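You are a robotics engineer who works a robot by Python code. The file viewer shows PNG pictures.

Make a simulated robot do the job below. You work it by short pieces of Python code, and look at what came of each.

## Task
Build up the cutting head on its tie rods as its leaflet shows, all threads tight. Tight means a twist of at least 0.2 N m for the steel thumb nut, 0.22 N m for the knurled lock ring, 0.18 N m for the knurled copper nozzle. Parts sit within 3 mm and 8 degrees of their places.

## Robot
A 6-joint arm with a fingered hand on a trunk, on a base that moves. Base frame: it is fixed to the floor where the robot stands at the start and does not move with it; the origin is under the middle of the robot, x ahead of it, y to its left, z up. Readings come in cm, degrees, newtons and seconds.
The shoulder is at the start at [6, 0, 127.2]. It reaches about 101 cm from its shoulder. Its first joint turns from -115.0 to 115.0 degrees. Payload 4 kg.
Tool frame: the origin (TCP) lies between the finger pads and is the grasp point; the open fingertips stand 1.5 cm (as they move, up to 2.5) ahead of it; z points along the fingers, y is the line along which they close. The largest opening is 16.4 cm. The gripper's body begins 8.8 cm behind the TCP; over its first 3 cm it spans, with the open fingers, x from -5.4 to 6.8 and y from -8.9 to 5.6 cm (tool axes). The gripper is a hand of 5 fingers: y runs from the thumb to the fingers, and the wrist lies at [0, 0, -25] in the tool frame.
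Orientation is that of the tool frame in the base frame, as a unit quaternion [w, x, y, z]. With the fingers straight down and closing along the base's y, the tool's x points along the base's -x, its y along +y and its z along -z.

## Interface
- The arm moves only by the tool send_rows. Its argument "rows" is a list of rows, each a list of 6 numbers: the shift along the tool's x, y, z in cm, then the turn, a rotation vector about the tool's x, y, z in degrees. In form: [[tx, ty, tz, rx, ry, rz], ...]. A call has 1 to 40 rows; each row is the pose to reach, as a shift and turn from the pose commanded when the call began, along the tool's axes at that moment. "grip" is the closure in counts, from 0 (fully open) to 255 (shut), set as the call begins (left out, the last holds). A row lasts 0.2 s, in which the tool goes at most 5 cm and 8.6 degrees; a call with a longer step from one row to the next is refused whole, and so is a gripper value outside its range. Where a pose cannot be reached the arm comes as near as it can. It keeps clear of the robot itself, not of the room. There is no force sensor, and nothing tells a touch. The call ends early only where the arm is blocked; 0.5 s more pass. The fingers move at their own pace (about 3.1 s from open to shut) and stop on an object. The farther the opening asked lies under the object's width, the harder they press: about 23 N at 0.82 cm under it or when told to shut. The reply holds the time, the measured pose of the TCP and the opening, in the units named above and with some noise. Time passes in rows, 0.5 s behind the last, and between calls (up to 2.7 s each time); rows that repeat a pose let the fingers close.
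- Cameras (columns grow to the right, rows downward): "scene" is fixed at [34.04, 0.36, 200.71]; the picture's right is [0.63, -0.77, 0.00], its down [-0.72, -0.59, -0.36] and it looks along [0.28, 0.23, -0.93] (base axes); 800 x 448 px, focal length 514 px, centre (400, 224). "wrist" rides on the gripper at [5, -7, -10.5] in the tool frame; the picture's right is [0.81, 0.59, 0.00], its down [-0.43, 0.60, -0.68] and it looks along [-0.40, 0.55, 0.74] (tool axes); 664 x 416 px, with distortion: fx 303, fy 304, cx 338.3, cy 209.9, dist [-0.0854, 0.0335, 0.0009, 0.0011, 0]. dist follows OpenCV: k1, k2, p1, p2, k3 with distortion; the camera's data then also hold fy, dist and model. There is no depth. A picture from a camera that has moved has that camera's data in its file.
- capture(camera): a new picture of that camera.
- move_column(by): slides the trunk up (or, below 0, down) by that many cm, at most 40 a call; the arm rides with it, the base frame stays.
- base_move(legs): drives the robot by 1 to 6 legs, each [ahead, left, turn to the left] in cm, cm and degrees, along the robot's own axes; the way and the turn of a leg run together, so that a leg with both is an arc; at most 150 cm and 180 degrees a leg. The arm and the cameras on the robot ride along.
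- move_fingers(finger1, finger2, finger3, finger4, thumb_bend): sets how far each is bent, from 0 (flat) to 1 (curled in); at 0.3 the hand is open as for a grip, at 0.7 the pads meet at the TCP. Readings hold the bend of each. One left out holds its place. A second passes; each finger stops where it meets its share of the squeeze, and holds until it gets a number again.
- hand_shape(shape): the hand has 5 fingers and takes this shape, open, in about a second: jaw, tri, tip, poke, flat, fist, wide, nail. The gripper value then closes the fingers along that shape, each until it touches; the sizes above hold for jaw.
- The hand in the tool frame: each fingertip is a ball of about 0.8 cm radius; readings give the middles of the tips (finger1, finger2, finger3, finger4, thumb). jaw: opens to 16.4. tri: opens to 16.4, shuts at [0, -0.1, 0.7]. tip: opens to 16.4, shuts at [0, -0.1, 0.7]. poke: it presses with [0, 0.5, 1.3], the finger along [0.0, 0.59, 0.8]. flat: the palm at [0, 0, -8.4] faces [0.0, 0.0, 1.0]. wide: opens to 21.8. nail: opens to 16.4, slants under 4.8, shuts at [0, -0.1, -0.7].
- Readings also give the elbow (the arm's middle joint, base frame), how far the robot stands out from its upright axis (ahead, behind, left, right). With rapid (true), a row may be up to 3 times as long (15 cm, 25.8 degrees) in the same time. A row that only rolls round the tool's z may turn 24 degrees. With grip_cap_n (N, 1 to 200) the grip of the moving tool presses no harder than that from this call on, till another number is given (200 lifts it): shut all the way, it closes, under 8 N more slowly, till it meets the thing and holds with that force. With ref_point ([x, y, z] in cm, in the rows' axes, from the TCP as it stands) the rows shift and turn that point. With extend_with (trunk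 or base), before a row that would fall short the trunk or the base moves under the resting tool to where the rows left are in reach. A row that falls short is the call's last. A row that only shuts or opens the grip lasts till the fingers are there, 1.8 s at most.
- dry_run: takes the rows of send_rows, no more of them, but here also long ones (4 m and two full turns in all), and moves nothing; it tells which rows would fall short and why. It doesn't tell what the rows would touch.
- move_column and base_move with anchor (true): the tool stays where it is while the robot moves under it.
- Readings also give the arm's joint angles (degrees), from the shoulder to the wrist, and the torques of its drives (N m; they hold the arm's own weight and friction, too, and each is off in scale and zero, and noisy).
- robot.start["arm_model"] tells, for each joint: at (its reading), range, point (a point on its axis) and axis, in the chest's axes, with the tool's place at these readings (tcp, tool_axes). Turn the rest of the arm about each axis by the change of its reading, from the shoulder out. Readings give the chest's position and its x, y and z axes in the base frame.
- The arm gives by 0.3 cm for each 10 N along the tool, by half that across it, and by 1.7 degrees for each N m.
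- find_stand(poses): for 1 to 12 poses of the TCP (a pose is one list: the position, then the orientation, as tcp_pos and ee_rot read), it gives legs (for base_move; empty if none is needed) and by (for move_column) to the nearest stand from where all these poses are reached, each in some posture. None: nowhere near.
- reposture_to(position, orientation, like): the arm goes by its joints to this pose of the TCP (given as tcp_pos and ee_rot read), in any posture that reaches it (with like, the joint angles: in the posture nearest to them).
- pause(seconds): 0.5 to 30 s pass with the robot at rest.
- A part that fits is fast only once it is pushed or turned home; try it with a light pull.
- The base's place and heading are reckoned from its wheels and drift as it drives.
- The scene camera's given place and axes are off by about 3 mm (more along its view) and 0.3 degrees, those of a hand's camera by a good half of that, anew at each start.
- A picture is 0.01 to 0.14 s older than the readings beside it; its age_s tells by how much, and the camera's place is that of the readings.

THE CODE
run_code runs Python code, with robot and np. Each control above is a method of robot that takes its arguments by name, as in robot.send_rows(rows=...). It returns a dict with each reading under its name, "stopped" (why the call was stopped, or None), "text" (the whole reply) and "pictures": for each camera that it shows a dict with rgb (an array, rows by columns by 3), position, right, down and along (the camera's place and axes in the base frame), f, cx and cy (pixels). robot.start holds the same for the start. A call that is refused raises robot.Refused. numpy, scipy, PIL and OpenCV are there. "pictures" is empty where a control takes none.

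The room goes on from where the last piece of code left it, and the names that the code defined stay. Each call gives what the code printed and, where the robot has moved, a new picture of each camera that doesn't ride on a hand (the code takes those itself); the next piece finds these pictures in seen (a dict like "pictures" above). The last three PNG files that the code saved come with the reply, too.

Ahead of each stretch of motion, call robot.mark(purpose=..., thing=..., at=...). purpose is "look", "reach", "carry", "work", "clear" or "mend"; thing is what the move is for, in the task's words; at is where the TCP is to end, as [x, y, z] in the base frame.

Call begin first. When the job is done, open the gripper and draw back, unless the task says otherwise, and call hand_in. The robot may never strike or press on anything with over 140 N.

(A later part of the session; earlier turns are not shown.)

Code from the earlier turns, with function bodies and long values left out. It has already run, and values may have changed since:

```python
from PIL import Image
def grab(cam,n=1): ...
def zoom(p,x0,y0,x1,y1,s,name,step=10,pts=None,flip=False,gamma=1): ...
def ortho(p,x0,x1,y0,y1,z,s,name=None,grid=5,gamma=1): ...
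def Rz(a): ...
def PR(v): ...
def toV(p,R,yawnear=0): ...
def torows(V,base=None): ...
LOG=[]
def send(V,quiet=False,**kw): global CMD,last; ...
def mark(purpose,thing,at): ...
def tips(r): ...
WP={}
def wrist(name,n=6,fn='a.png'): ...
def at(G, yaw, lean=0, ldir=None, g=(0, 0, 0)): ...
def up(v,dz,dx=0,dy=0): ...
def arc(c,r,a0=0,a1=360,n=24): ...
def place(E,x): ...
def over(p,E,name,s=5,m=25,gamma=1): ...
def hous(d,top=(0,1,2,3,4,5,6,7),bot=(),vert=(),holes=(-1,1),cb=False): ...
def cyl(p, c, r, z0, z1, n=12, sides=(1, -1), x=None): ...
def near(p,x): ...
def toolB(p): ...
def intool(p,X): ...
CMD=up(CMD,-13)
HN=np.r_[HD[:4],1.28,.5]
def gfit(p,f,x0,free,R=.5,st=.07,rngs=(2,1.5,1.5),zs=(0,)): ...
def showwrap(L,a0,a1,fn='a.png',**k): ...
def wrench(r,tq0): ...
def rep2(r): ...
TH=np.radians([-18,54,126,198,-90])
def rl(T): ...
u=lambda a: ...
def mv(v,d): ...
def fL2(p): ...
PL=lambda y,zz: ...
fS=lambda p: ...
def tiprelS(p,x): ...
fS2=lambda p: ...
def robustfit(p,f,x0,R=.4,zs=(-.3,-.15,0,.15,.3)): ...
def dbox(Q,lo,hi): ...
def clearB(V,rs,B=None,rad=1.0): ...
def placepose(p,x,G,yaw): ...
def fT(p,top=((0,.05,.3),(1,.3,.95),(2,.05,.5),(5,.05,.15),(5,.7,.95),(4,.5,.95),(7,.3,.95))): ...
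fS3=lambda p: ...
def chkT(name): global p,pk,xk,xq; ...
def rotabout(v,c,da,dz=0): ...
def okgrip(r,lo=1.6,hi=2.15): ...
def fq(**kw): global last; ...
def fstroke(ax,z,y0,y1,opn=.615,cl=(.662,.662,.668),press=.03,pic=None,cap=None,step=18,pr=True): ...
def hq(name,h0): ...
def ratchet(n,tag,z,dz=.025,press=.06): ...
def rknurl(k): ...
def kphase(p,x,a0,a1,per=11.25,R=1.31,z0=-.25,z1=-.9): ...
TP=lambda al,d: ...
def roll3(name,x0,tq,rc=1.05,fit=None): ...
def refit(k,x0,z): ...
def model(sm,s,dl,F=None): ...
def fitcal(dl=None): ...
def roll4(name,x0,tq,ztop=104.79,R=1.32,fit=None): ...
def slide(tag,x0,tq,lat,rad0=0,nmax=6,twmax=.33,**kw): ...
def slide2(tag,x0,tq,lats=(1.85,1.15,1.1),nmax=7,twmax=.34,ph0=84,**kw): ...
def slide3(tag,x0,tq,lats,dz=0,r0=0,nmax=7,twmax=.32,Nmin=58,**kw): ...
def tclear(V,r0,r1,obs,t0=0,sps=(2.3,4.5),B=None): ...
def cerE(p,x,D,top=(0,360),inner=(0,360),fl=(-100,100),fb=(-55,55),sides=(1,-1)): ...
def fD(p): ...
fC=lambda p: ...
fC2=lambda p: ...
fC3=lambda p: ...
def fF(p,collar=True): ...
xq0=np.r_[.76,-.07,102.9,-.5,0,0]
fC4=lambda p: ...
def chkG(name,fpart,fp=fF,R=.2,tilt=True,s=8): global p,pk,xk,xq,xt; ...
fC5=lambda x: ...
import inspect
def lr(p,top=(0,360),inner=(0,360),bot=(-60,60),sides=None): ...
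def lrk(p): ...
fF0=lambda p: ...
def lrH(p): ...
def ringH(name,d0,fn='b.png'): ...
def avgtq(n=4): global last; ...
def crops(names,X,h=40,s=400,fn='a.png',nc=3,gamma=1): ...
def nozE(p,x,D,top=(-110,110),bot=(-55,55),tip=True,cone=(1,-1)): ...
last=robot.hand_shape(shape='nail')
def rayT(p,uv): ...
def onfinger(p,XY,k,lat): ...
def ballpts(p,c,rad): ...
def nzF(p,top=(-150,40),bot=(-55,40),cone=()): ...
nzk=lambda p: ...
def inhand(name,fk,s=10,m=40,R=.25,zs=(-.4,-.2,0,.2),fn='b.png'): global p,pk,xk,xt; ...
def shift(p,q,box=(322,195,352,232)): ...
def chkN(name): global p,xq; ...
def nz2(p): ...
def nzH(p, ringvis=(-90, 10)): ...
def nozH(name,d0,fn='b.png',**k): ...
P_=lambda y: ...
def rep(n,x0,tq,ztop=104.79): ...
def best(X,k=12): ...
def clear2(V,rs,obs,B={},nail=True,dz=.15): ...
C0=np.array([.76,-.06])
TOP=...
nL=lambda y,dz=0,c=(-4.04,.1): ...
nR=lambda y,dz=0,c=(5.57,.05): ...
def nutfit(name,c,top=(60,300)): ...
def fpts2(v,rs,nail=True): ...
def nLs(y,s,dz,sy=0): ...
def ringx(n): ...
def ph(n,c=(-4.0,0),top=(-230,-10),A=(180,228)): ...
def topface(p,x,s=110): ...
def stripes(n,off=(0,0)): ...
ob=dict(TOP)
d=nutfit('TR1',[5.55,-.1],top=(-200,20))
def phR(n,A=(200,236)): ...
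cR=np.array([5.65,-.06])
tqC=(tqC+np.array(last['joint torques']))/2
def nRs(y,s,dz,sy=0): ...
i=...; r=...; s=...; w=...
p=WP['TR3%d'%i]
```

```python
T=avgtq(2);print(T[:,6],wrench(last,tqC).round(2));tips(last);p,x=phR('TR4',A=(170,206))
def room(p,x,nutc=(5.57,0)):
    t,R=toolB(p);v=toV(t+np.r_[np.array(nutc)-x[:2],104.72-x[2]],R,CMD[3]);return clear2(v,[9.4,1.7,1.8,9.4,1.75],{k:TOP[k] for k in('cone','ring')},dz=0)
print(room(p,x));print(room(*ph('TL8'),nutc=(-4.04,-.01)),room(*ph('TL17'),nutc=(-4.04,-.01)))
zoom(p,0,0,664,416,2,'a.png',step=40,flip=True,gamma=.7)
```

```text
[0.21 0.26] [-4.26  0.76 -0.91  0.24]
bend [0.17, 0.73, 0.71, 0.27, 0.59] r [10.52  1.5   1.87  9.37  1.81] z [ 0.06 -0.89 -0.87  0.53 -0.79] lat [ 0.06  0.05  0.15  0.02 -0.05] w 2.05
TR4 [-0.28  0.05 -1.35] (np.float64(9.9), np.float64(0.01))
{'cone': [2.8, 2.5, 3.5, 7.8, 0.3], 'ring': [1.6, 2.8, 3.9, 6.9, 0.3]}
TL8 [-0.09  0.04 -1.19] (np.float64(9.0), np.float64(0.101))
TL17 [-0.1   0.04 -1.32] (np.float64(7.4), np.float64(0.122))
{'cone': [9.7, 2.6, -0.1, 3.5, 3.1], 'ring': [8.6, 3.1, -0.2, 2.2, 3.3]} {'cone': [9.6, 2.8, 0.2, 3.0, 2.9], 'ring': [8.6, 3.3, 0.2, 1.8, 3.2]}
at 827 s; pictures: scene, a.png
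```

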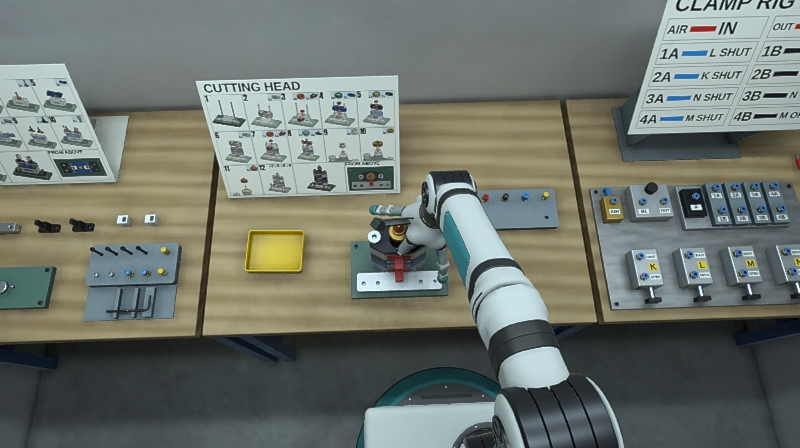

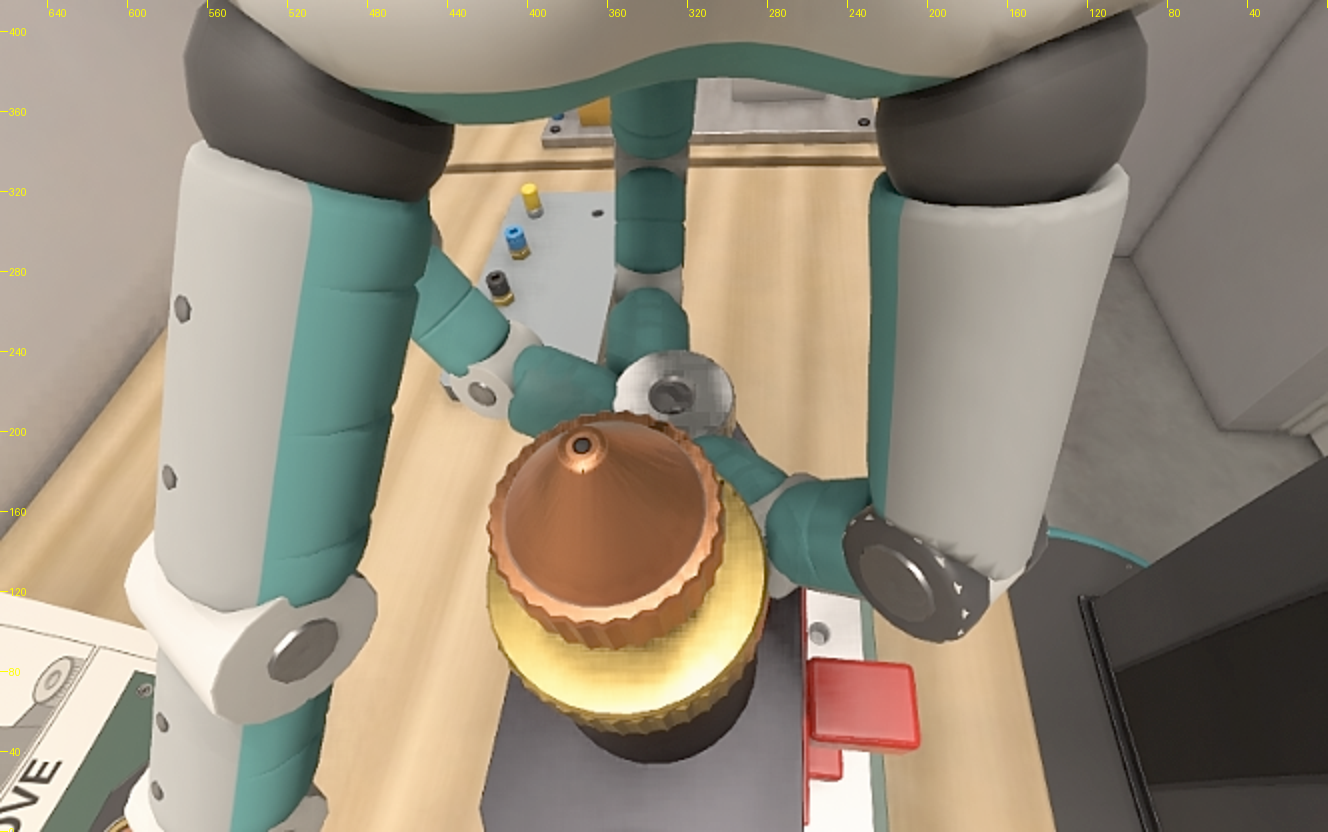

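```python
for i in range(2):
    T=avgtq(1);w=wrench(last,tqC);print(T[:,6],w.round(2),rl(last['fingertips'])[0][[1,2,4]],rl(last['fingertips'])[1][[1,2,4]])
    if T[0,6]>.27: break
phR('TR5',A=(170,206));
```

```text
[0.21] [-4.72  0.71 -1.4   0.19] [1.5  1.87 1.68] [-0.05 -0.15  0.04]
[0.22] [-5.17  0.51 -1.96  0.2 ] [1.5  1.94 1.68] [-0.05 -0.11  0.04]
TR5 [-0.29  0.01 -1.39] (np.float64(10.4), np.float64(0.007))
at 828 s; pictures: scene
```

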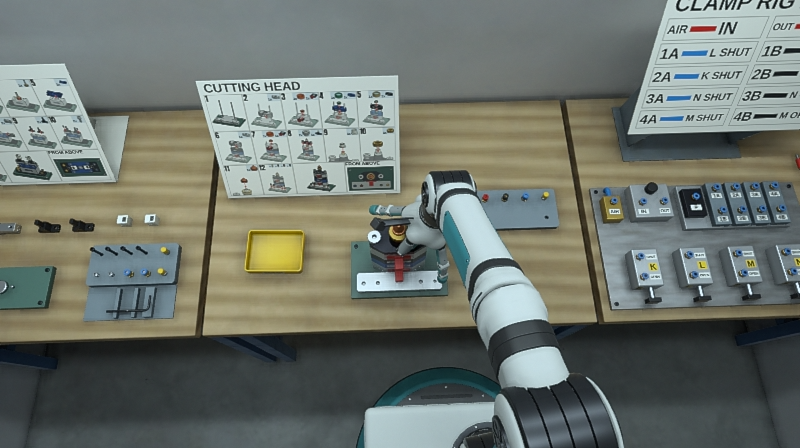

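```python
r=send([nRs(-50,s,-.06)],quiet=True);w=wrench(r,tqC);print(r['clock'],w.round(2),r['joint torques'][6],rl(r['fingertips'])[0][[1,2,4]],rl(r['fingertips'])[1][[1,2,4]])
for i in range(2):
    T=avgtq(1);w=wrench(last,tqC);print(T[:,6],w.round(2),rl(last['fingertips'])[0][[1,2,4]],rl(last['fingertips'])[1][[1,2,4]])
    if T[0,6]>.3: break
p,x=phR('TR6',A=(170,206));print(room(p,x));zoom(p,250,140,430,310,6,'b.png',step=20,flip=True,gamma=.55)
```

```text
828.8 [-6.69  1.01 -0.26  0.19] 0.21 [1.5  1.94 1.82] [-0.05 -0.11 -0.  ]
[0.26] [-6.09  1.48  0.1   0.23] [1.5  1.94 1.82] [-0.05 -0.11 -0.  ]
[0.18] [-4.18  2.61  1.27  0.15] [1.6  1.87 1.71] [-0.04  0.72  0.08]
TR6 [-0.2   0.1  -1.32] (np.float64(0.2), np.float64(0.003))
{'cone': [2.9, 2.5, 3.5, 7.8, 0.2], 'ring': [1.6, 2.9, 3.9, 6.9, 0.3]}
at 830 s; pictures: scene, b.png
```

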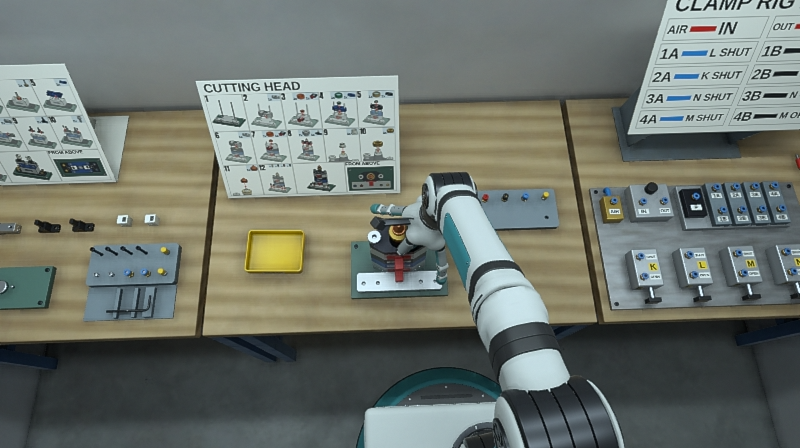

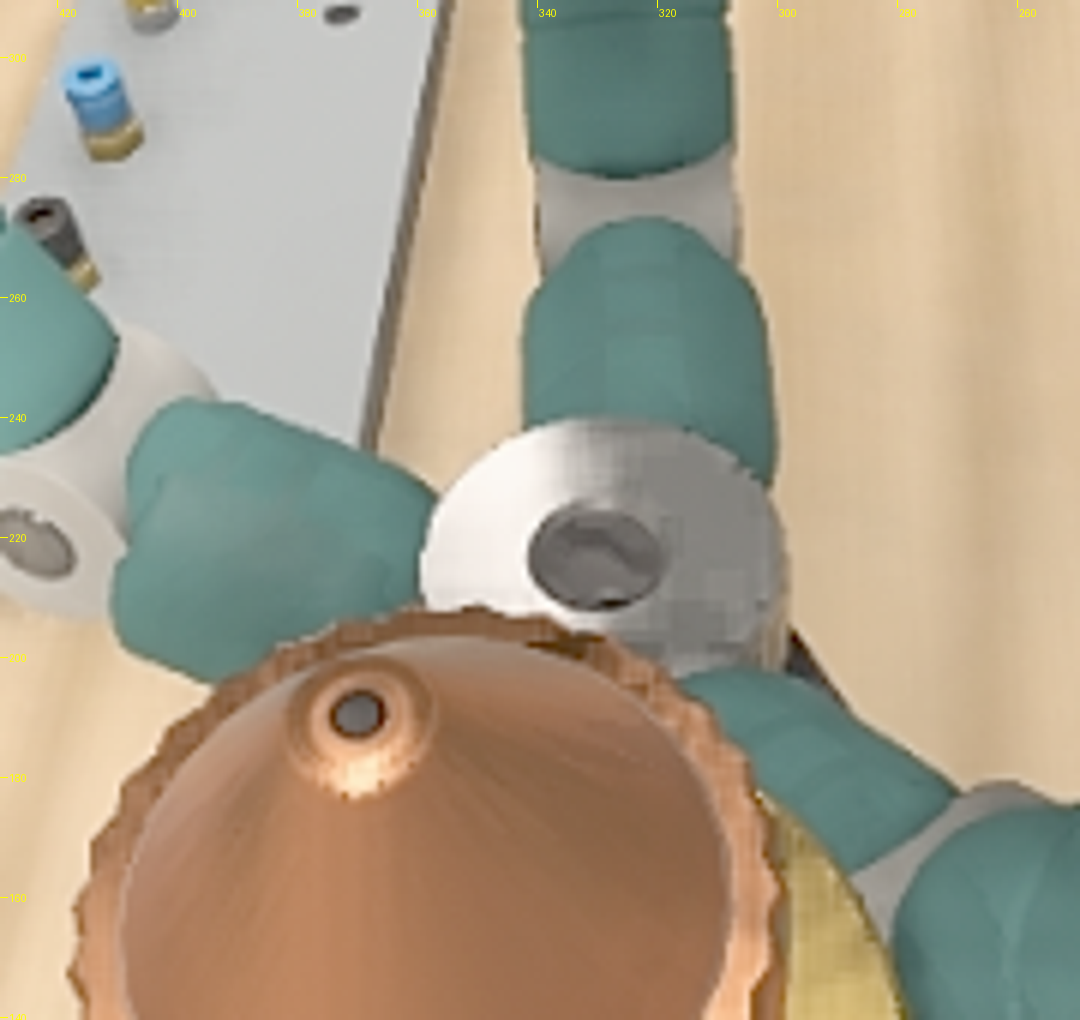

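```python
mark('clear','right steel thumb nut',up(CMD,8))
c0=CMD.copy()
V=[c0+[0,0,0,.1,0,0],c0+[0,0,0,.3,0,0],nRs(-48,.2,0),nRs(-44,.05,.3),nRs(-37,0,1.2),nRs(-29,0,2.6),nRs(-23,0,3.6)]
print(clear2(V[2:],[10.5,2.6,2.6,10.5,2.6],ob))
r=send(V,grip=196);print(wrench(r,tqC).round(2));tips(r)
p=wrist('TR7');L=[phR('TR0',A=(200,248)),phR('TR1',A=(200,248)),phR('TR7',A=(200,248))];showwrap(L,170,280,fn='b.png')
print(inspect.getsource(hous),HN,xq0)
print([(r_['bend'],r_['fingertips']) for c,r_ in LOG if max(r_['bend'])>.76][:8])
```

```text
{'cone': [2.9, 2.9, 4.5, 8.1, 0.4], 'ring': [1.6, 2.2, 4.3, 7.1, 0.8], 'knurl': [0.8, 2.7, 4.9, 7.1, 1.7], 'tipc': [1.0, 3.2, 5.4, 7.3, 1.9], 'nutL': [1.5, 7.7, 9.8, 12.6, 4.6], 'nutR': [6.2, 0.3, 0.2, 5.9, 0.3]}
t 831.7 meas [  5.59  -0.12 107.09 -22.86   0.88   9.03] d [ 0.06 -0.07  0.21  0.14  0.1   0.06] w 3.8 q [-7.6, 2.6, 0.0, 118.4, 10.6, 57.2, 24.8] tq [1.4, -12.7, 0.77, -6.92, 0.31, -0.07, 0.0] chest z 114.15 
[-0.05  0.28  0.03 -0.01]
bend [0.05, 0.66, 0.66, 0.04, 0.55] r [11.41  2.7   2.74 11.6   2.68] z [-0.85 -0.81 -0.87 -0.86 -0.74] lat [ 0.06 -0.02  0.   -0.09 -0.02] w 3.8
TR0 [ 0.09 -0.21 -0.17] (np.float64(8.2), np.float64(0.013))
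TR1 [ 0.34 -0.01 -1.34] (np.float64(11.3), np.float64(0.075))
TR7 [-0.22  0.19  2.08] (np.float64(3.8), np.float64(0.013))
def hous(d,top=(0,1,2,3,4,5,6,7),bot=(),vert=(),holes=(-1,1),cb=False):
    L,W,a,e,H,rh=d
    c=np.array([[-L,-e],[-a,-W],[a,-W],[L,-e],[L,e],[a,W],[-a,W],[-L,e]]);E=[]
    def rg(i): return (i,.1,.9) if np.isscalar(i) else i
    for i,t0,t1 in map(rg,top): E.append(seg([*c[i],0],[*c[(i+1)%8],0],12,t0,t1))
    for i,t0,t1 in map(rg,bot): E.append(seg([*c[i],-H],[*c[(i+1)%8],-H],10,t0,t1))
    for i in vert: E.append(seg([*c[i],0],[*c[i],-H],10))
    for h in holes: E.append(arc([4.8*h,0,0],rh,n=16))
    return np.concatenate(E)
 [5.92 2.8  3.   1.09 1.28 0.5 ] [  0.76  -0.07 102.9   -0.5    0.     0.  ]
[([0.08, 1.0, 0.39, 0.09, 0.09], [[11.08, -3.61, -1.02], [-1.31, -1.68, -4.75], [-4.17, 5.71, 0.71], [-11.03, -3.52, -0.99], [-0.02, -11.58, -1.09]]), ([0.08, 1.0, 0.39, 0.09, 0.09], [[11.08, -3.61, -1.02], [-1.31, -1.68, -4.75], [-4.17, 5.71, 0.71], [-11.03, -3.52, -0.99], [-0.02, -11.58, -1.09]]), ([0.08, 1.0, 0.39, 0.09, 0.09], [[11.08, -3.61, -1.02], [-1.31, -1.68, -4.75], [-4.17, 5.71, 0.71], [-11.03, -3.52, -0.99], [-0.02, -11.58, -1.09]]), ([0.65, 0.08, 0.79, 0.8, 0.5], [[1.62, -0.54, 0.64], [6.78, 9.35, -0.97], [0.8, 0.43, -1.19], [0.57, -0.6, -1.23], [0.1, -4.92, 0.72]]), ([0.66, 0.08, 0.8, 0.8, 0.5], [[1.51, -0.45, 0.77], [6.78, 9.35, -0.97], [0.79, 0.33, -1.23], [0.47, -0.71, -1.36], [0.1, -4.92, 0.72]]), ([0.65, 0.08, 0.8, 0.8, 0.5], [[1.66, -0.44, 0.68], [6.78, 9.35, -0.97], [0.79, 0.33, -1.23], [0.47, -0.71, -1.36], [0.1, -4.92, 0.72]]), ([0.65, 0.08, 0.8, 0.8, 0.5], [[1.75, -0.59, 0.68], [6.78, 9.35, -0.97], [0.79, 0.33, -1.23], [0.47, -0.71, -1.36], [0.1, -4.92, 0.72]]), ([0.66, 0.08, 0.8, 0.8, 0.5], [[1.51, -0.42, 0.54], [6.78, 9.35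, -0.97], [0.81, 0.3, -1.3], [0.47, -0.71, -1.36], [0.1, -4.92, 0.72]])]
at 832 s; pictures: scene, a.png, b.png
```

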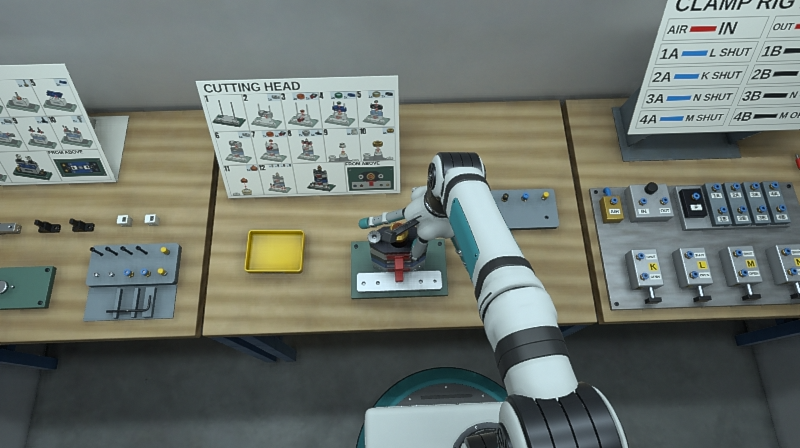

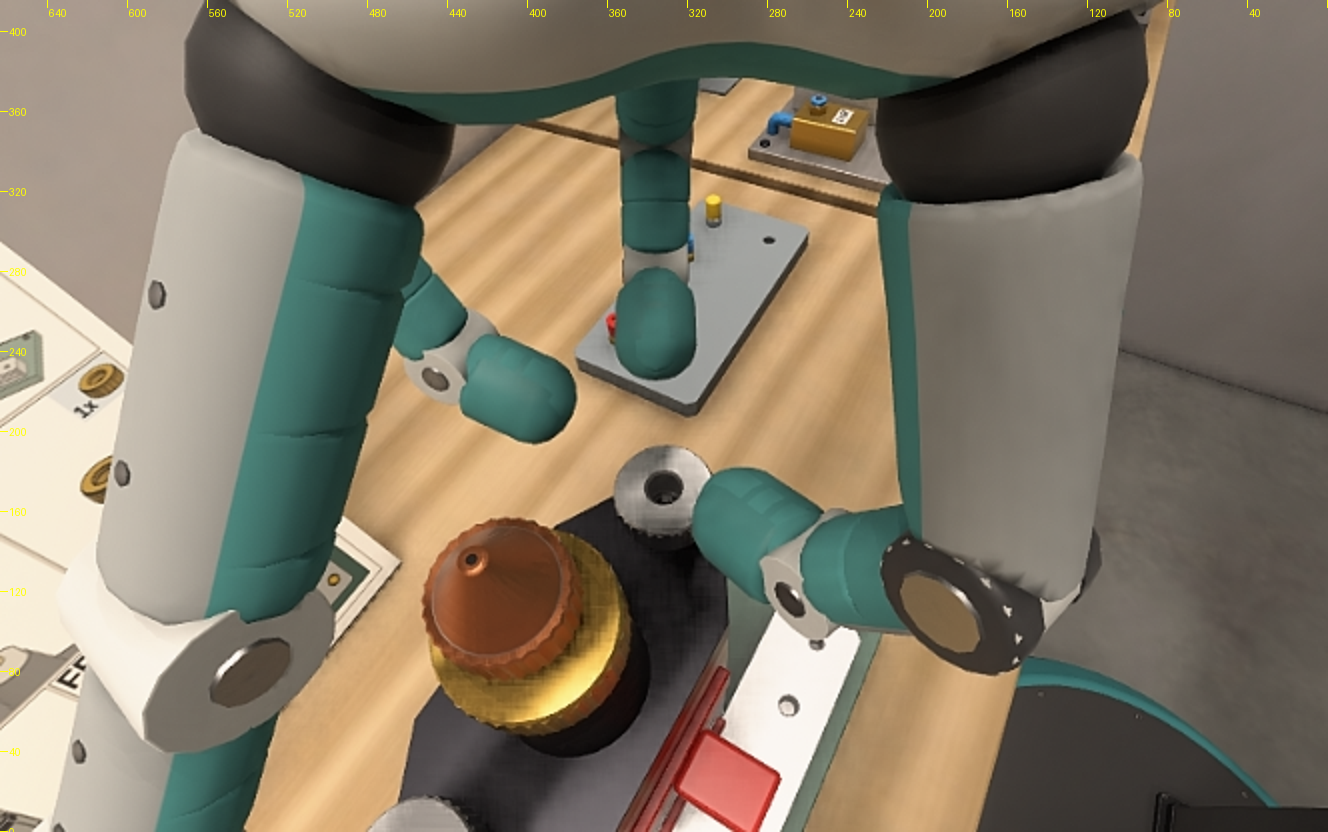

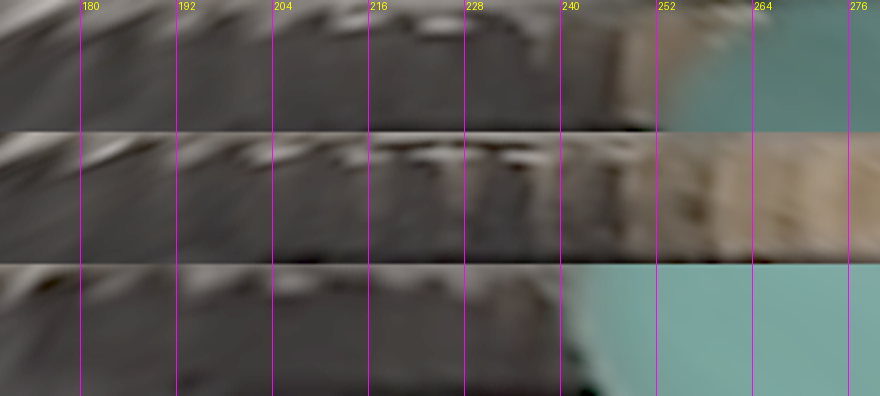

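```python
def fitE(p,x,D,top=(0,360),inner=True,bot=(-60,60),sides=(1,-1),zs=(-1.2,-.3)):
    ro,ri,h=D[:3];a=near(p,x);E=[arc([0,0,0],ro-.02,a+top[0],a+top[1],24)]
    if inner: E.append(arc([0,0,0],ri,0,360,14))
    if bot: E.append(arc([0,0,-h],ro,a+bot[0],a+bot[1],12))
    E=place(np.concatenate(E),x)
    if sides: E=np.r_[E,cyl(p,(0,0),ro,zs[0],zs[1],6,sides,x=x)]
    return E
ims=[]
for n,c,inner,h0 in [('Q1',(22.3,14.6,88.6),True,1.3),('C1x',(31.9,14.6,88.6),True,1.3),('B2',(22.3,14.6,88.6),True,1.3),('NZ2',(36.7,14.6,88.9),False,1.9)]:
    p=WP[n];f=lambda x:fitE(p,x[:6],x[6:],inner=inner)
    x=gfit(p,f,np.r_[c,0,0,0,.68,.3,h0],[0,1,2,7,8],R=.7,zs=(-.3,0,.3))
    E=np.r_[f(x),arc([x[0],x[1],86.35],.8,near(p,x[:6])-70,near(p,x[:6])+70,10)];over(p,E,'t.png',s=10,m=15);ims.append(np.array(Image.open('t.png').resize((600,700))))
Image.fromarray(np.concatenate([np.concatenate(ims[:2],1),np.concatenate(ims[2:],1)])).save('a.png')
p=WP['TL9'];ortho(p,-12,13,-9,-1,88.2,50,'b.png',grid=1)
```

```text
fit [22.2  14.85 88.47  0.    0.    0.    0.68  0.27  1.18] med 0.17 in 0.97 sd [0.01 0.2  0.08 0.01 0.02]
fit [31.92 14.82 88.5   0.    0.    0.    0.68  0.26  1.16] med 0.11 in 0.98 sd [0.05 0.16 0.07 0.01 0.02]
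fit [21.97 14.84 88.66  0.    0.    0.    0.68  0.29  1.37] med 0.2 in 0.95 sd [0.03 0.   0.03 0.   0.01]
fit [      37.07       14.58       88.15        0.          0.          0.          0.68 63485426.33        2.13] med 0.22 in 0.75 sd [0.03 0.   0.04 0.   0.03]
at 832 s; pictures: t.png, a.png, b.png
```

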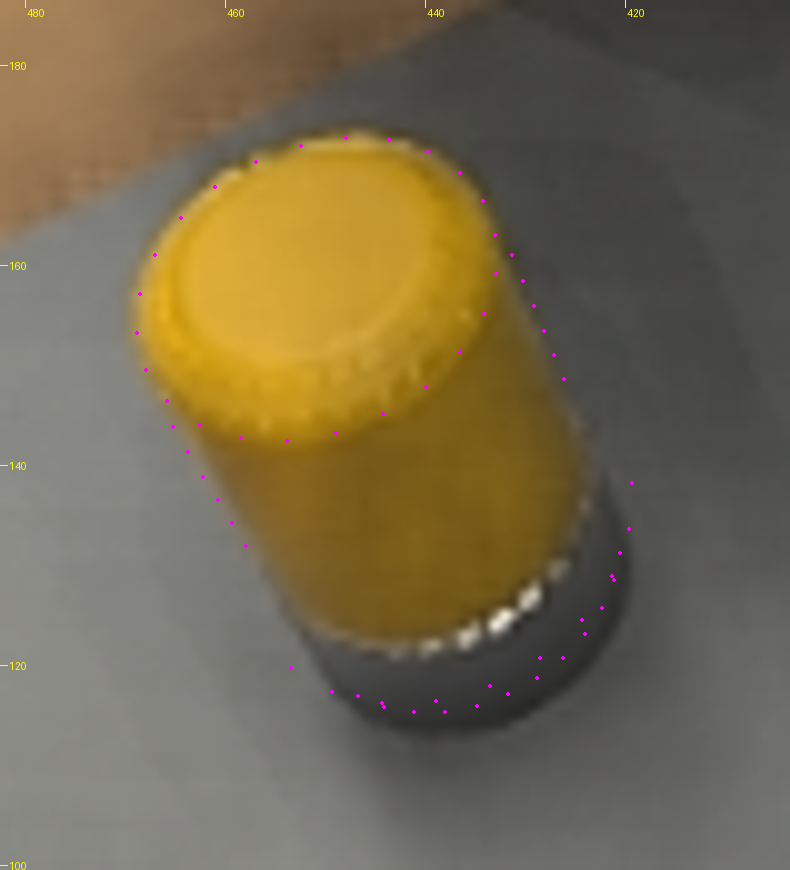

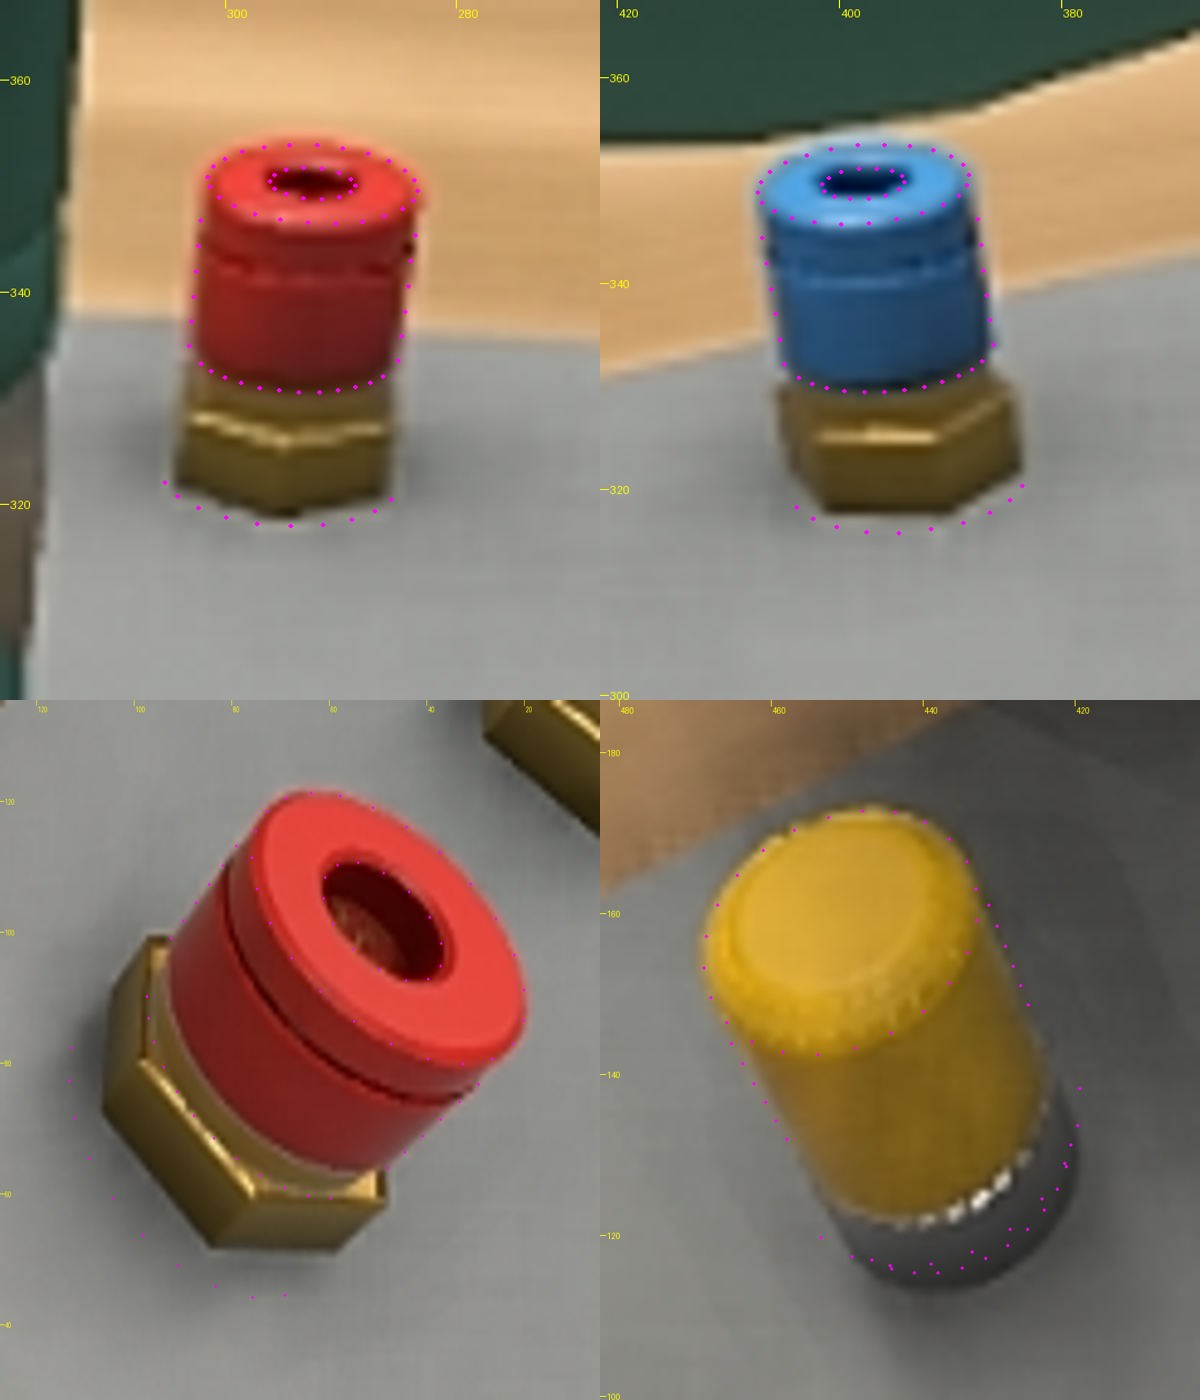

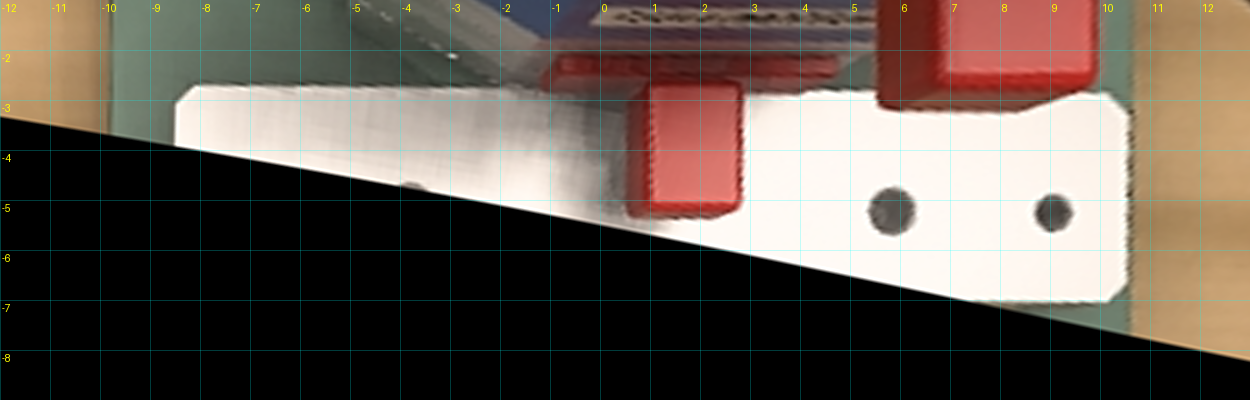

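```python
def chain(r,z=None):
    if r=='c8': return [(-.2,-1.25),(1.9,-1.35),(4.2,-4.0)]
    if r=='c10': return [(-2.1,-4.75),(-.2,-3.5),(3.3,-4.05)]
    if r>11: return [(11.8,-1),(10.4,-2.7),(8.2,-5.7)]
    if r>8: return [(r,.6),(8.9-(9.4-r)*.7,-1.5),(7.5-(9.4-r)*.25,-5.0)]
    return [(r,.62),(r+1.4-.17*max(r-3.5,0)*1.7,-.9-.1*max(r-3.5,0)),(np.interp(r,[1,2.45,3.5,8],[4.75,5.62,6.28,7.2]),np.interp(r,[1,3.5,8],[-3.95,-4.1,-4.8]))]
def handpts(rs):
    P=[];Rr=[];K=[]
    for k,(th,r) in enumerate(zip(TH,rs)):
        e=np.array([np.cos(th),np.sin(th),0.]);c=[e*a+[0,0,z] for a,z in chain(r)+[(4.6,-9.6)]]
        P+=[np.linspace(c[0],c[1],5),np.linspace(c[1],c[2],6),np.linspace(c[2],c[3],8)];Rr+=[np.full(5,1.0),np.r_[np.full(5,.95),1.2],np.full(8,1.2)];K+=[k]*19
    a=np.radians(np.arange(0,360,15))
    for z,r in [(-9.2,4.9),(-11,4.9),(-13,4.9),(-16,4.2),(-19,4.2),(-22,4.2),(-25,4.8),(-28,4.8)]:
        P.append(np.c_[r*np.cos(a),r*np.sin(a),np.full(len(a),z)]);Rr.append(np.full(len(a),.8));K+=[5]*len(a)
    P.append(np.array([[5,-7,-10.5],[5.6,-7.8,-12],[4,-5.6,-12]]));Rr.append(np.full(3,2.2));K+=[6]*3
    return np.concatenate(P),np.concatenate(Rr),np.array(K)
RS_=Rz(-.55)[:2,:2];OCT=np.array([[-5.92,-1.09],[-3,-2.8],[3,-2.8],[5.92,-1.09],[5.92,1.09],[3,2.8],[-3,2.8],[-5.92,1.09]])
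def dprism(Q,poly,z0,z1):
    q=(Q[:,:2]-C0)@RS_;d=np.full(len(q),1e9);ins=np.ones(len(q),bool)
    for i in range(len(poly)):
        a,b_=poly[i],poly[(i+1)%len(poly)];t=np.clip((q-a)@(b_-a)/((b_-a)@(b_-a)),0,1);d=np.minimum(d,np.linalg.norm(q-a-t[:,None]*(b_-a),axis=1));ins&=((b_-a)[0]*(q-a)[:,1]-(b_-a)[1]*(q-a)[:,0])>0
    d=np.where(ins,-d,d);dz=np.maximum(z0-Q[:,2],Q[:,2]-z1)
    return np.where((d>0)&(dz>0),np.hypot(d,dz),np.maximum(d,dz))
rect=lambda x0,y0,x1,y1:np.array([[x0,y0],[x1,y0],[x1,y1],[x0,y1]],float)
def circ(c,r): a=np.radians(np.arange(0,360,30));return (np.array(c)-C0)@RS_+r*1.02*np.c_[np.cos(a),np.sin(a)]
def brect(x0,y0,x1,y1): return (rect(x0,y0,x1,y1)-C0)@RS_
WORLD={'stack':(OCT,86,102.9),'h1':(rect(-.9,-5.65,.9,-2.8),89.4,90.9),'h2':(rect(-.9,-5.65,.9,-2.8),98.9,100.6),'fl1':(rect(-2.7,-3.15,2.7,-2.8),89,91.3),'fl2':(rect(-2.7,-3.15,2.7,-2.8),98.5,101),'man':(rect(-9.7,-7.1,9.7,-2.8),85,88.2),'fix':(brect(-10.4,-7.9,11.7,5.6),84,86.4),'table':(brect(-200,-14.6,200,45),70,84.9),
 'nuts':(rect(-6.1,-1.3,6.1,1.3),102.9,104.8),'top':(circ(C0,1.95),102.9,110.4),'hold':(brect(19.3,7.1,39.6,17.2),84,86.4)}
HOLE={k:C0+RS_@[x,-5.2] for k,x in dict(blue=-8,red=-4.8,black=4.8,yellow=8).items()}
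SRC=dict(red=np.array([22.2,14.65]),black=np.array([27.0,14.6]),blue=np.array([31.85,14.6]),yellow=np.array([36.65,14.55]))
def fit_ob(k,placed): 
    h=2.55 if k=='yellow' else 2.15
    return (circ(HOLE[k],.78),88.2,88.2+h) if placed else (circ(SRC[k],.78),86.4,86.4+h)
def gap(V,rs,extra={},detail=False,skip=()):
    P,Rr,K=handpts(rs);o={}
    Q=np.concatenate([P@PR(v)[1].T+PR(v)[0] for v in np.atleast_2d(V)]);n=len(Q)//len(P)
    for k,ob_ in {**WORLD,**extra}.items():
        if k in skip: continue
        d=(dprism(Q,*ob_).reshape(n,-1)-Rr).min(0);i=d.argmin();o[k]=(round(d[i],2),int(K[i]))
    if detail: return {k:(float(a),b_) for k,(a,b_) in o.items() if a<detail}
    k=min(o,key=lambda k:o[k][0]);return float(o[k][0]),k,o[k][1]
GP=np.array([.42*np.cos(TH[0]),.42*np.sin(TH[0]),.62])
def pinch(G,al,lam,g=GP): return at(G,al-198,lam,al+90,g=g)
print(PR(pinch([0,0,0],270,30))[1][:,2].round(2),(PR(pinch([0,0,0],270,30))[1]@[np.cos(TH[0]),np.sin(TH[0]),0]).round(2))
for nm,rs in [('D open',['c10',1.36,2.6,2.6,1.36]),('D curled',['c10',1.36,'c8','c8',1.36])]:
  for k in ('black','red'):
    print(nm,k)
    for lam in (25,30,35,40,45):
        print(' ',lam,[(al,gap(pinch([*HOLE[k],89.75],al,lam),rs)) for al in ((270,285,300,315) if k=='black' else (270,255,240,225))])
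```

```text
[ 0.    0.5  -0.87] [ 0.   -0.87 -0.5 ]
D open black
  25 [(270, (-1.37, 'stack', 2)), (285, (-0.78, 'fl1', 2)), (300, (-0.72, 'stack', 3)), (315, (-1.61, 'stack', 3))]
  30 [(270, (-0.98, 'stack', 2)), (285, (-0.64, 'fl1', 2)), (300, (-0.43, 'stack', 3)), (315, (-1.06, 'stack', 3))]
  35 [(270, (-0.7, 'stack', 2)), (285, (-0.53, 'fl1', 2)), (300, (-0.15, 'stack', 3)), (315, (-0.68, 'stack', 3))]
  40 [(270, (-0.49, 'stack', 2)), (285, (-0.39, 'fl1', 2)), (300, (0.04, 'stack', 3)), (315, (-0.4, 'stack', 3))]
  45 [(270, (-0.34, 'fl1', 2)), (285, (-0.21, 'fl1', 2)), (300, (0.19, 'stack', 3)), (315, (-0.14, 'stack', 3))]
D open red
  25 [(270, (-1.43, 'stack', 3)), (255, (-0.82, 'fl1', 3)), (240, (-0.65, 'stack', 2)), (225, (-1.56, 'stack', 2))]
  30 [(270, (-1.03, 'stack', 3)), (255, (-0.68, 'fl1', 3)), (240, (-0.39, 'stack', 2)), (225, (-1.01, 'stack', 2))]
  35 [(270, (-0.75, 'stack', 3)), (255, (-0.56, 'fl1', 3)), (240, (-0.11, 'stack', 2)), (225, (-0.65, 'stack', 2))]
  40 [(270, (-0.51, 'stack', 3)), (255, (-0.42, 'fl1', 3)), (240, (0.07, 'stack', 2)), (225, (-0.36, 'stack', 2))]
  45 [(270, (-0.33, 'stack', 3)), (255, (-0.24, 'fl1', 3)), (240, (0.22, 'stack', 2)), (225, (-0.12, 'stack', 2))]
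D curled black
  25 [(270, (-0.28, 'stack', 2)), (285, (0.16, 'h2', 2)), (300, (0.26, 'stack', 3)), (315, (-0.32, 'stack', 3))]
  30 [(270, (0.13, 'h2', 2)), (285, (0.5, 'h2', 2)), (300, (0.55, 'man', 1)), (315, (0.17, 'stack', 3))]
  35 [(270, (0.39, 'h2', 2)), (285, (0.55, 'man', 1)), (300, (0.55, 'man', 1)), (315, (0.55, 'man', 1))]
  40 [(270, (0.55, 'man', 1)), (285, (0.55, 'man', 1)), (300, (0.55, 'man', 1)), (315, (0.55, 'man', 1))]
  45 [(270, (0.55, 'man', 1)), (285, (0.55, 'man', 1)), (300, (0.55, 'man', 1)), (315, (0.55, 'man', 1))]
D curled red
  25 [(270, (-0.4, 'h2', 5)), (255, (0.15, 'h2', 3)), (240, (0.31, 'stack', 2)), (225, (-0.28, 'stack', 2))]
  30 [(270, (0.1, 'h2', 3)), (255, (0.46, 'h2', 3)), (240, (0.55, 'man', 1)), (225, (0.21, 'stack', 2))]
  35 [(270, (0.35, 'h2', 3)), (255, (0.55, 'man', 1)), (240, (0.55, 'man', 1)), (225, (0.55, 'man', 1))]
  40 [(270, (0.51, 'h1', 4)), (255, (0.55, 'man', 1)), (240, (0.55, 'man', 1)), (225, (0.55, 'man', 1))]
  45 [(270, (0.55, 'h1', 4)), (255, (0.55, 'man', 1)), (240, (0.55, 'man', 1)), (225, (0.55, 'man', 1))]
at 832 s; pictures: none, as the robot has not moved
```

```python
RSg=['c10',1.36,'c8','c8',1.36];RSo=['c10',2.2,'c8','c8',2.2];LAM=34
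for k,nb in [('black','yellow'),('yellow','black'),('red','blue'),('blue','red')]:
    als=range(250,350,10) if k in('black','yellow') else range(290,190,-10)
    print(k,'alone',[(al,gap([pinch([*HOLE[k],89.75+d],al,LAM) for d in (0,1.3,3)],RSo,skip=('man',))[0]) for al in als])
    print(k,'with',nb,[(al,gap(pinch([*HOLE[k],89.75],al,LAM),RSo,{nb:fit_ob(nb,True)},skip=('man',))[0]) for al in als])
for k in SRC:
    ex={j:fit_ob(j,False) for j in SRC if j!=k}
    print(k,[(al,gap(pinch([*SRC[k],87.95],al,LAM),RSo,ex,skip=('hold',))[:2]) for al in (250,270,290)],gap(pinch([*SRC[k],87.95],270,LAM),RSo))
def reach(v):
    p_,R_=PR(v);t=robot.dry_run(rows=torows([CMD+(v-CMD)*s_ for s_ in (.25,.5,.75,1)]))['text'];return t.split('\n')[0][:260]
for k,al in [('black',295),('yellow',300),('red',245),('blue',240)]:
    print(k,reach(pinch([*SRC[k],87.95],275,LAM)),'|',reach(pinch([*HOLE[k],89.75],al,LAM)))
print(last['text']);print([(j['range']) for j in robot.start['arm_model']['joints']] if 'joints' in robot.start['arm_model'] else robot.start['arm_model'])
```

```text
black alone [(250, -0.8), (260, -0.51), (270, 0.08), (280, 0.18), (290, 0.2), (300, 0.32), (310, 0.6), (320, 0.38), (330, 0.04), (340, -0.26)]
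black with yellow [(250, -0.8), (260, -0.51), (270, -0.89), (280, -1.32), (290, -1.39), (300, -1.18), (310, -0.62), (320, -0.06), (330, 0.04), (340, -0.26)]
yellow alone [(250, 1.14), (260, 1.37), (270, 1.67), (280, 2.01), (290, 2.2), (300, 2.2), (310, 2.2), (320, 2.2), (330, 2.05), (340, 1.64)]
yellow with black [(250, -1.24), (260, -1.24), (270, -0.83), (280, -0.47), (290, -0.17), (300, 0.18), (310, 0.55), (320, 0.91), (330, 1.26), (340, 1.6)]
red alone [(290, -0.81), (280, -0.58), (270, 0.02), (260, 0.18), (250, 0.19), (240, 0.3), (230, 0.57), (220, 0.42), (210, 0.07), (200, -0.23)]
red with blue [(290, -0.81), (280, -0.58), (270, -0.83), (260, -1.24), (250, -1.24), (240, -1.03), (230, -0.68), (220, -0.12), (210, 0.07), (200, -0.23)]
blue alone [(290, 1.11), (280, 1.34), (270, 1.63), (260, 1.97), (250, 2.2), (240, 2.2), (230, 2.2), (220, 2.2), (210, 2.1), (200, 1.68)]
blue with red [(290, -1.24), (280, -1.24), (270, -0.89), (260, -0.49), (250, -0.21), (240, 0.14), (230, 0.51), (220, 0.87), (210, 1.23), (200, 1.57)]
red [(250, (1.19, 'black')), (270, (0.21, 'black')), (290, (-0.58, 'black'))] (0.4, 'hold', 1)
black [(250, (-0.56, 'red')), (270, (0.28, 'red')), (290, (-0.53, 'blue'))] (0.4, 'hold', 1)
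blue [(250, (-0.53, 'black')), (270, (0.18, 'yellow')), (290, (-0.68, 'yellow'))] (0.4, 'hold', 1)
yellow [(250, (-0.56, 'blue')), (270, (0.28, 'blue')), (290, (1.23, 'blue'))] (0.4, 'hold', 1)
black would fall short: row 4 (row 4: joint 6 at its end (1 is at the shoulder); short by 1.0 cm and 4.0 degrees; another posture of the arm reaches the last pose; with extend_with the robot looks for a place from which the rows are in reach) | would fall short: row 3, 4 (row 3: joint 3 at its end (1 is at the shoulder); short by 0.6 cm and 4.0 degrees; the last pose is in reach with the trunk moved by 15.0 cm; with extend_with the robot looks for a place from which the rows are in reach)
yellow every row is in reach | would fall short: row 3, 4 (row 3: joint 3 at its end (1 is at the shoulder); short by 0.4 cm and 3.0 degrees; the last pose is in reach with the trunk moved by 15.0 cm; with extend_with the robot looks for a place from which the rows are in reach)
red would fall short: row 4 (row 4: joint 6 at its end (1 is at the shoulder); short by 1.3 cm and 5.0 degrees; another posture of the arm reaches the last pose; with extend_with the robot looks for a place from which the rows are in reach) | every row is in reach
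blue would fall short: row 4 (row 4: joint 6 at its end (1 is at the shoulder); short by 0.8 cm and 3.0 degrees; another posture of the arm reaches the last pose; with extend_with the robot looks for a place from which the rows are in reach) | every row is in reach
clock: 831.7
tcp_pos: [63.71, 18.06, 107.09]
ee_rot: [-0.075, 0.582, 0.809, 0.025]
grip_width: 3.8
shape: nail
bend: [0.05, 0.66, 0.66, 0.04, 0.55]
fingertips: [[10.83, -3.58, -0.85], [1.57, 2.2, -0.81], [-1.61, 2.22, -0.87], [-11.01, -3.67, -0.86], [0.02, -2.68, -0.74]]
joint angles: [-7.6, 2.6, 0.0, 118.4, 10.6, 57.2, 24.8]
joint torques: [1.4, -12.7, 0.77, -6.92, 0.31, -0.07, 0.0]
elbow: [41.59, -12.85, 149.5]
joints allow a turn about the tool's z of: [140.0, -190.0]
trunk travel left (down, up): [-67.0, 32.0]
robot x, y, heading: [33.58, -20.89, 41.3]
stands out: [56.2, 33.4, 30.8, 30.8]
chest position: [33.69, -20.74, 114.15]
chest axes: [[0.7527, 0.6583, -0.0008], [-0.6583, 0.7527, -0.0011], [-0.0001, 0.0014, 1.0]]
{'at': [35.63, -0.53, 0.0, 121.69, -0.02, 58.84, -125.6], 'range': [[-112.0, 112.0], [-18.0, 155.0], [0.0, 0.0], [2.0, 147.0], [-164.0, 164.0], [-81.0, 81.0], [-172.0, 172.0]], 'point': [[5.93, -0.03, -9.96], [5.93, -0.03, 0.04], [5.84, 0.03, 10.62], [8.81, -2.12, 35.35], [19.45, -9.74, 31.99], [38.58, -23.44, 17.78], [38.58, -23.44, 10.78]], 'axis': [[0.0006, 0.0002, -1.0], [0.5825, 0.8128, 0.0005], [0.0, 0.0, 0.0], [0.5825, 0.8128, 0.0005], [0.6959, -0.4984, -0.5171], [0.5823, 0.813, 0.0002], [0.0004, -0.0001, -1.0]], 'slides': [False, False, False, False, False, False, False], 'tcp': [38.59, -23.44, -7.22], 'tool_axes': [[-1.0, 0.0003, -0.0004], [0.0003, 1.0, -0.0001], [0.0004, -0.0001, -1.0]]}
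at 832 s; pictures: scene
```

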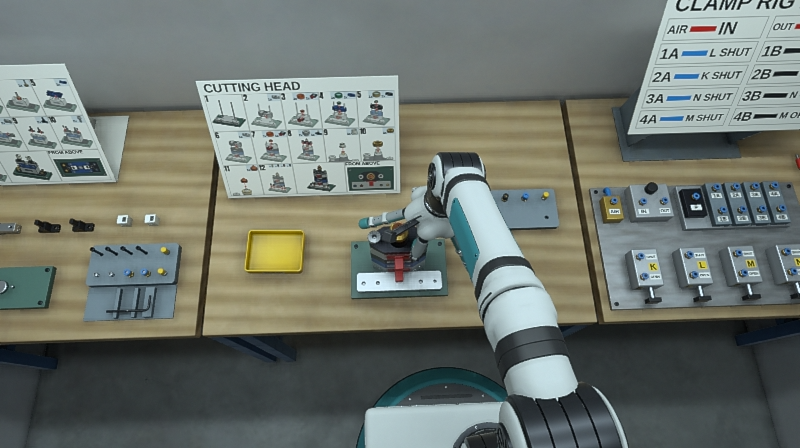

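```python
print({k:(np.round(np.array(v[0]).min(0),1),np.round(np.array(v[0]).max(0),1),v[1],v[2]) for k,v in WORLD.items()})
ps=grab('scene',8)
zoom(ps,0,0,800,448,2,'a.png',step=50)
print(last['text'])
```

```text
{'stack': (array([-5.9, -2.8]), array([5.9, 2.8]), 86, 102.9), 'h1': (array([-0.9, -5.6]), array([ 0.9, -2.8]), 89.4, 90.9), 'h2': (array([-0.9, -5.6]), array([ 0.9, -2.8]), 98.9, 100.6), 'fl1': (array([-2.7, -3.2]), array([ 2.7, -2.8]), 89, 91.3), 'fl2': (array([-2.7, -3.2]), array([ 2.7, -2.8]), 98.5, 101), 'man': (array([-9.7, -7.1]), array([ 9.7, -2.8]), 85, 88.2), 'fix': (array([-11.2,  -7.9]), array([11. ,  5.8]), 84, 86.4), 'table': (array([-201.2,  -16.5]), array([199.4,  47. ]), 70, 84.9), 'nuts': (array([-6.1, -1.3]), array([6.1, 1.3]), 102.9, 104.8), 'top': (array([-2., -2.]), array([2., 2.]), 102.9, 110.4), 'hold': (array([18.4,  7.3]), array([38.8, 17.6]), 84, 86.4)}
clock: 831.7
tcp_pos: [63.71, 18.06, 107.09]
ee_rot: [-0.075, 0.582, 0.809, 0.025]
grip_width: 3.8
shape: nail
bend: [0.05, 0.66, 0.66, 0.04, 0.55]
fingertips: [[10.83, -3.58, -0.85], [1.57, 2.2, -0.81], [-1.61, 2.22, -0.87], [-11.01, -3.67, -0.86], [0.02, -2.68, -0.74]]
joint angles: [-7.6, 2.6, 0.0, 118.4, 10.6, 57.2, 24.8]
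joint torques: [1.4, -12.7, 0.77, -6.92, 0.31, -0.07, 0.0]
elbow: [41.59, -12.85, 149.5]
joints allow a turn about the tool's z of: [140.0, -190.0]
trunk travel left (down, up): [-67.0, 32.0]
robot x, y, heading: [33.58, -20.89, 41.3]
stands out: [56.2, 33.4, 30.8, 30.8]
chest position: [33.69, -20.74, 114.15]
chest axes: [[0.7527, 0.6583, -0.0008], [-0.6583, 0.7527, -0.0011], [-0.0001, 0.0014, 1.0]]
at 832 s; pictures: a.png
```

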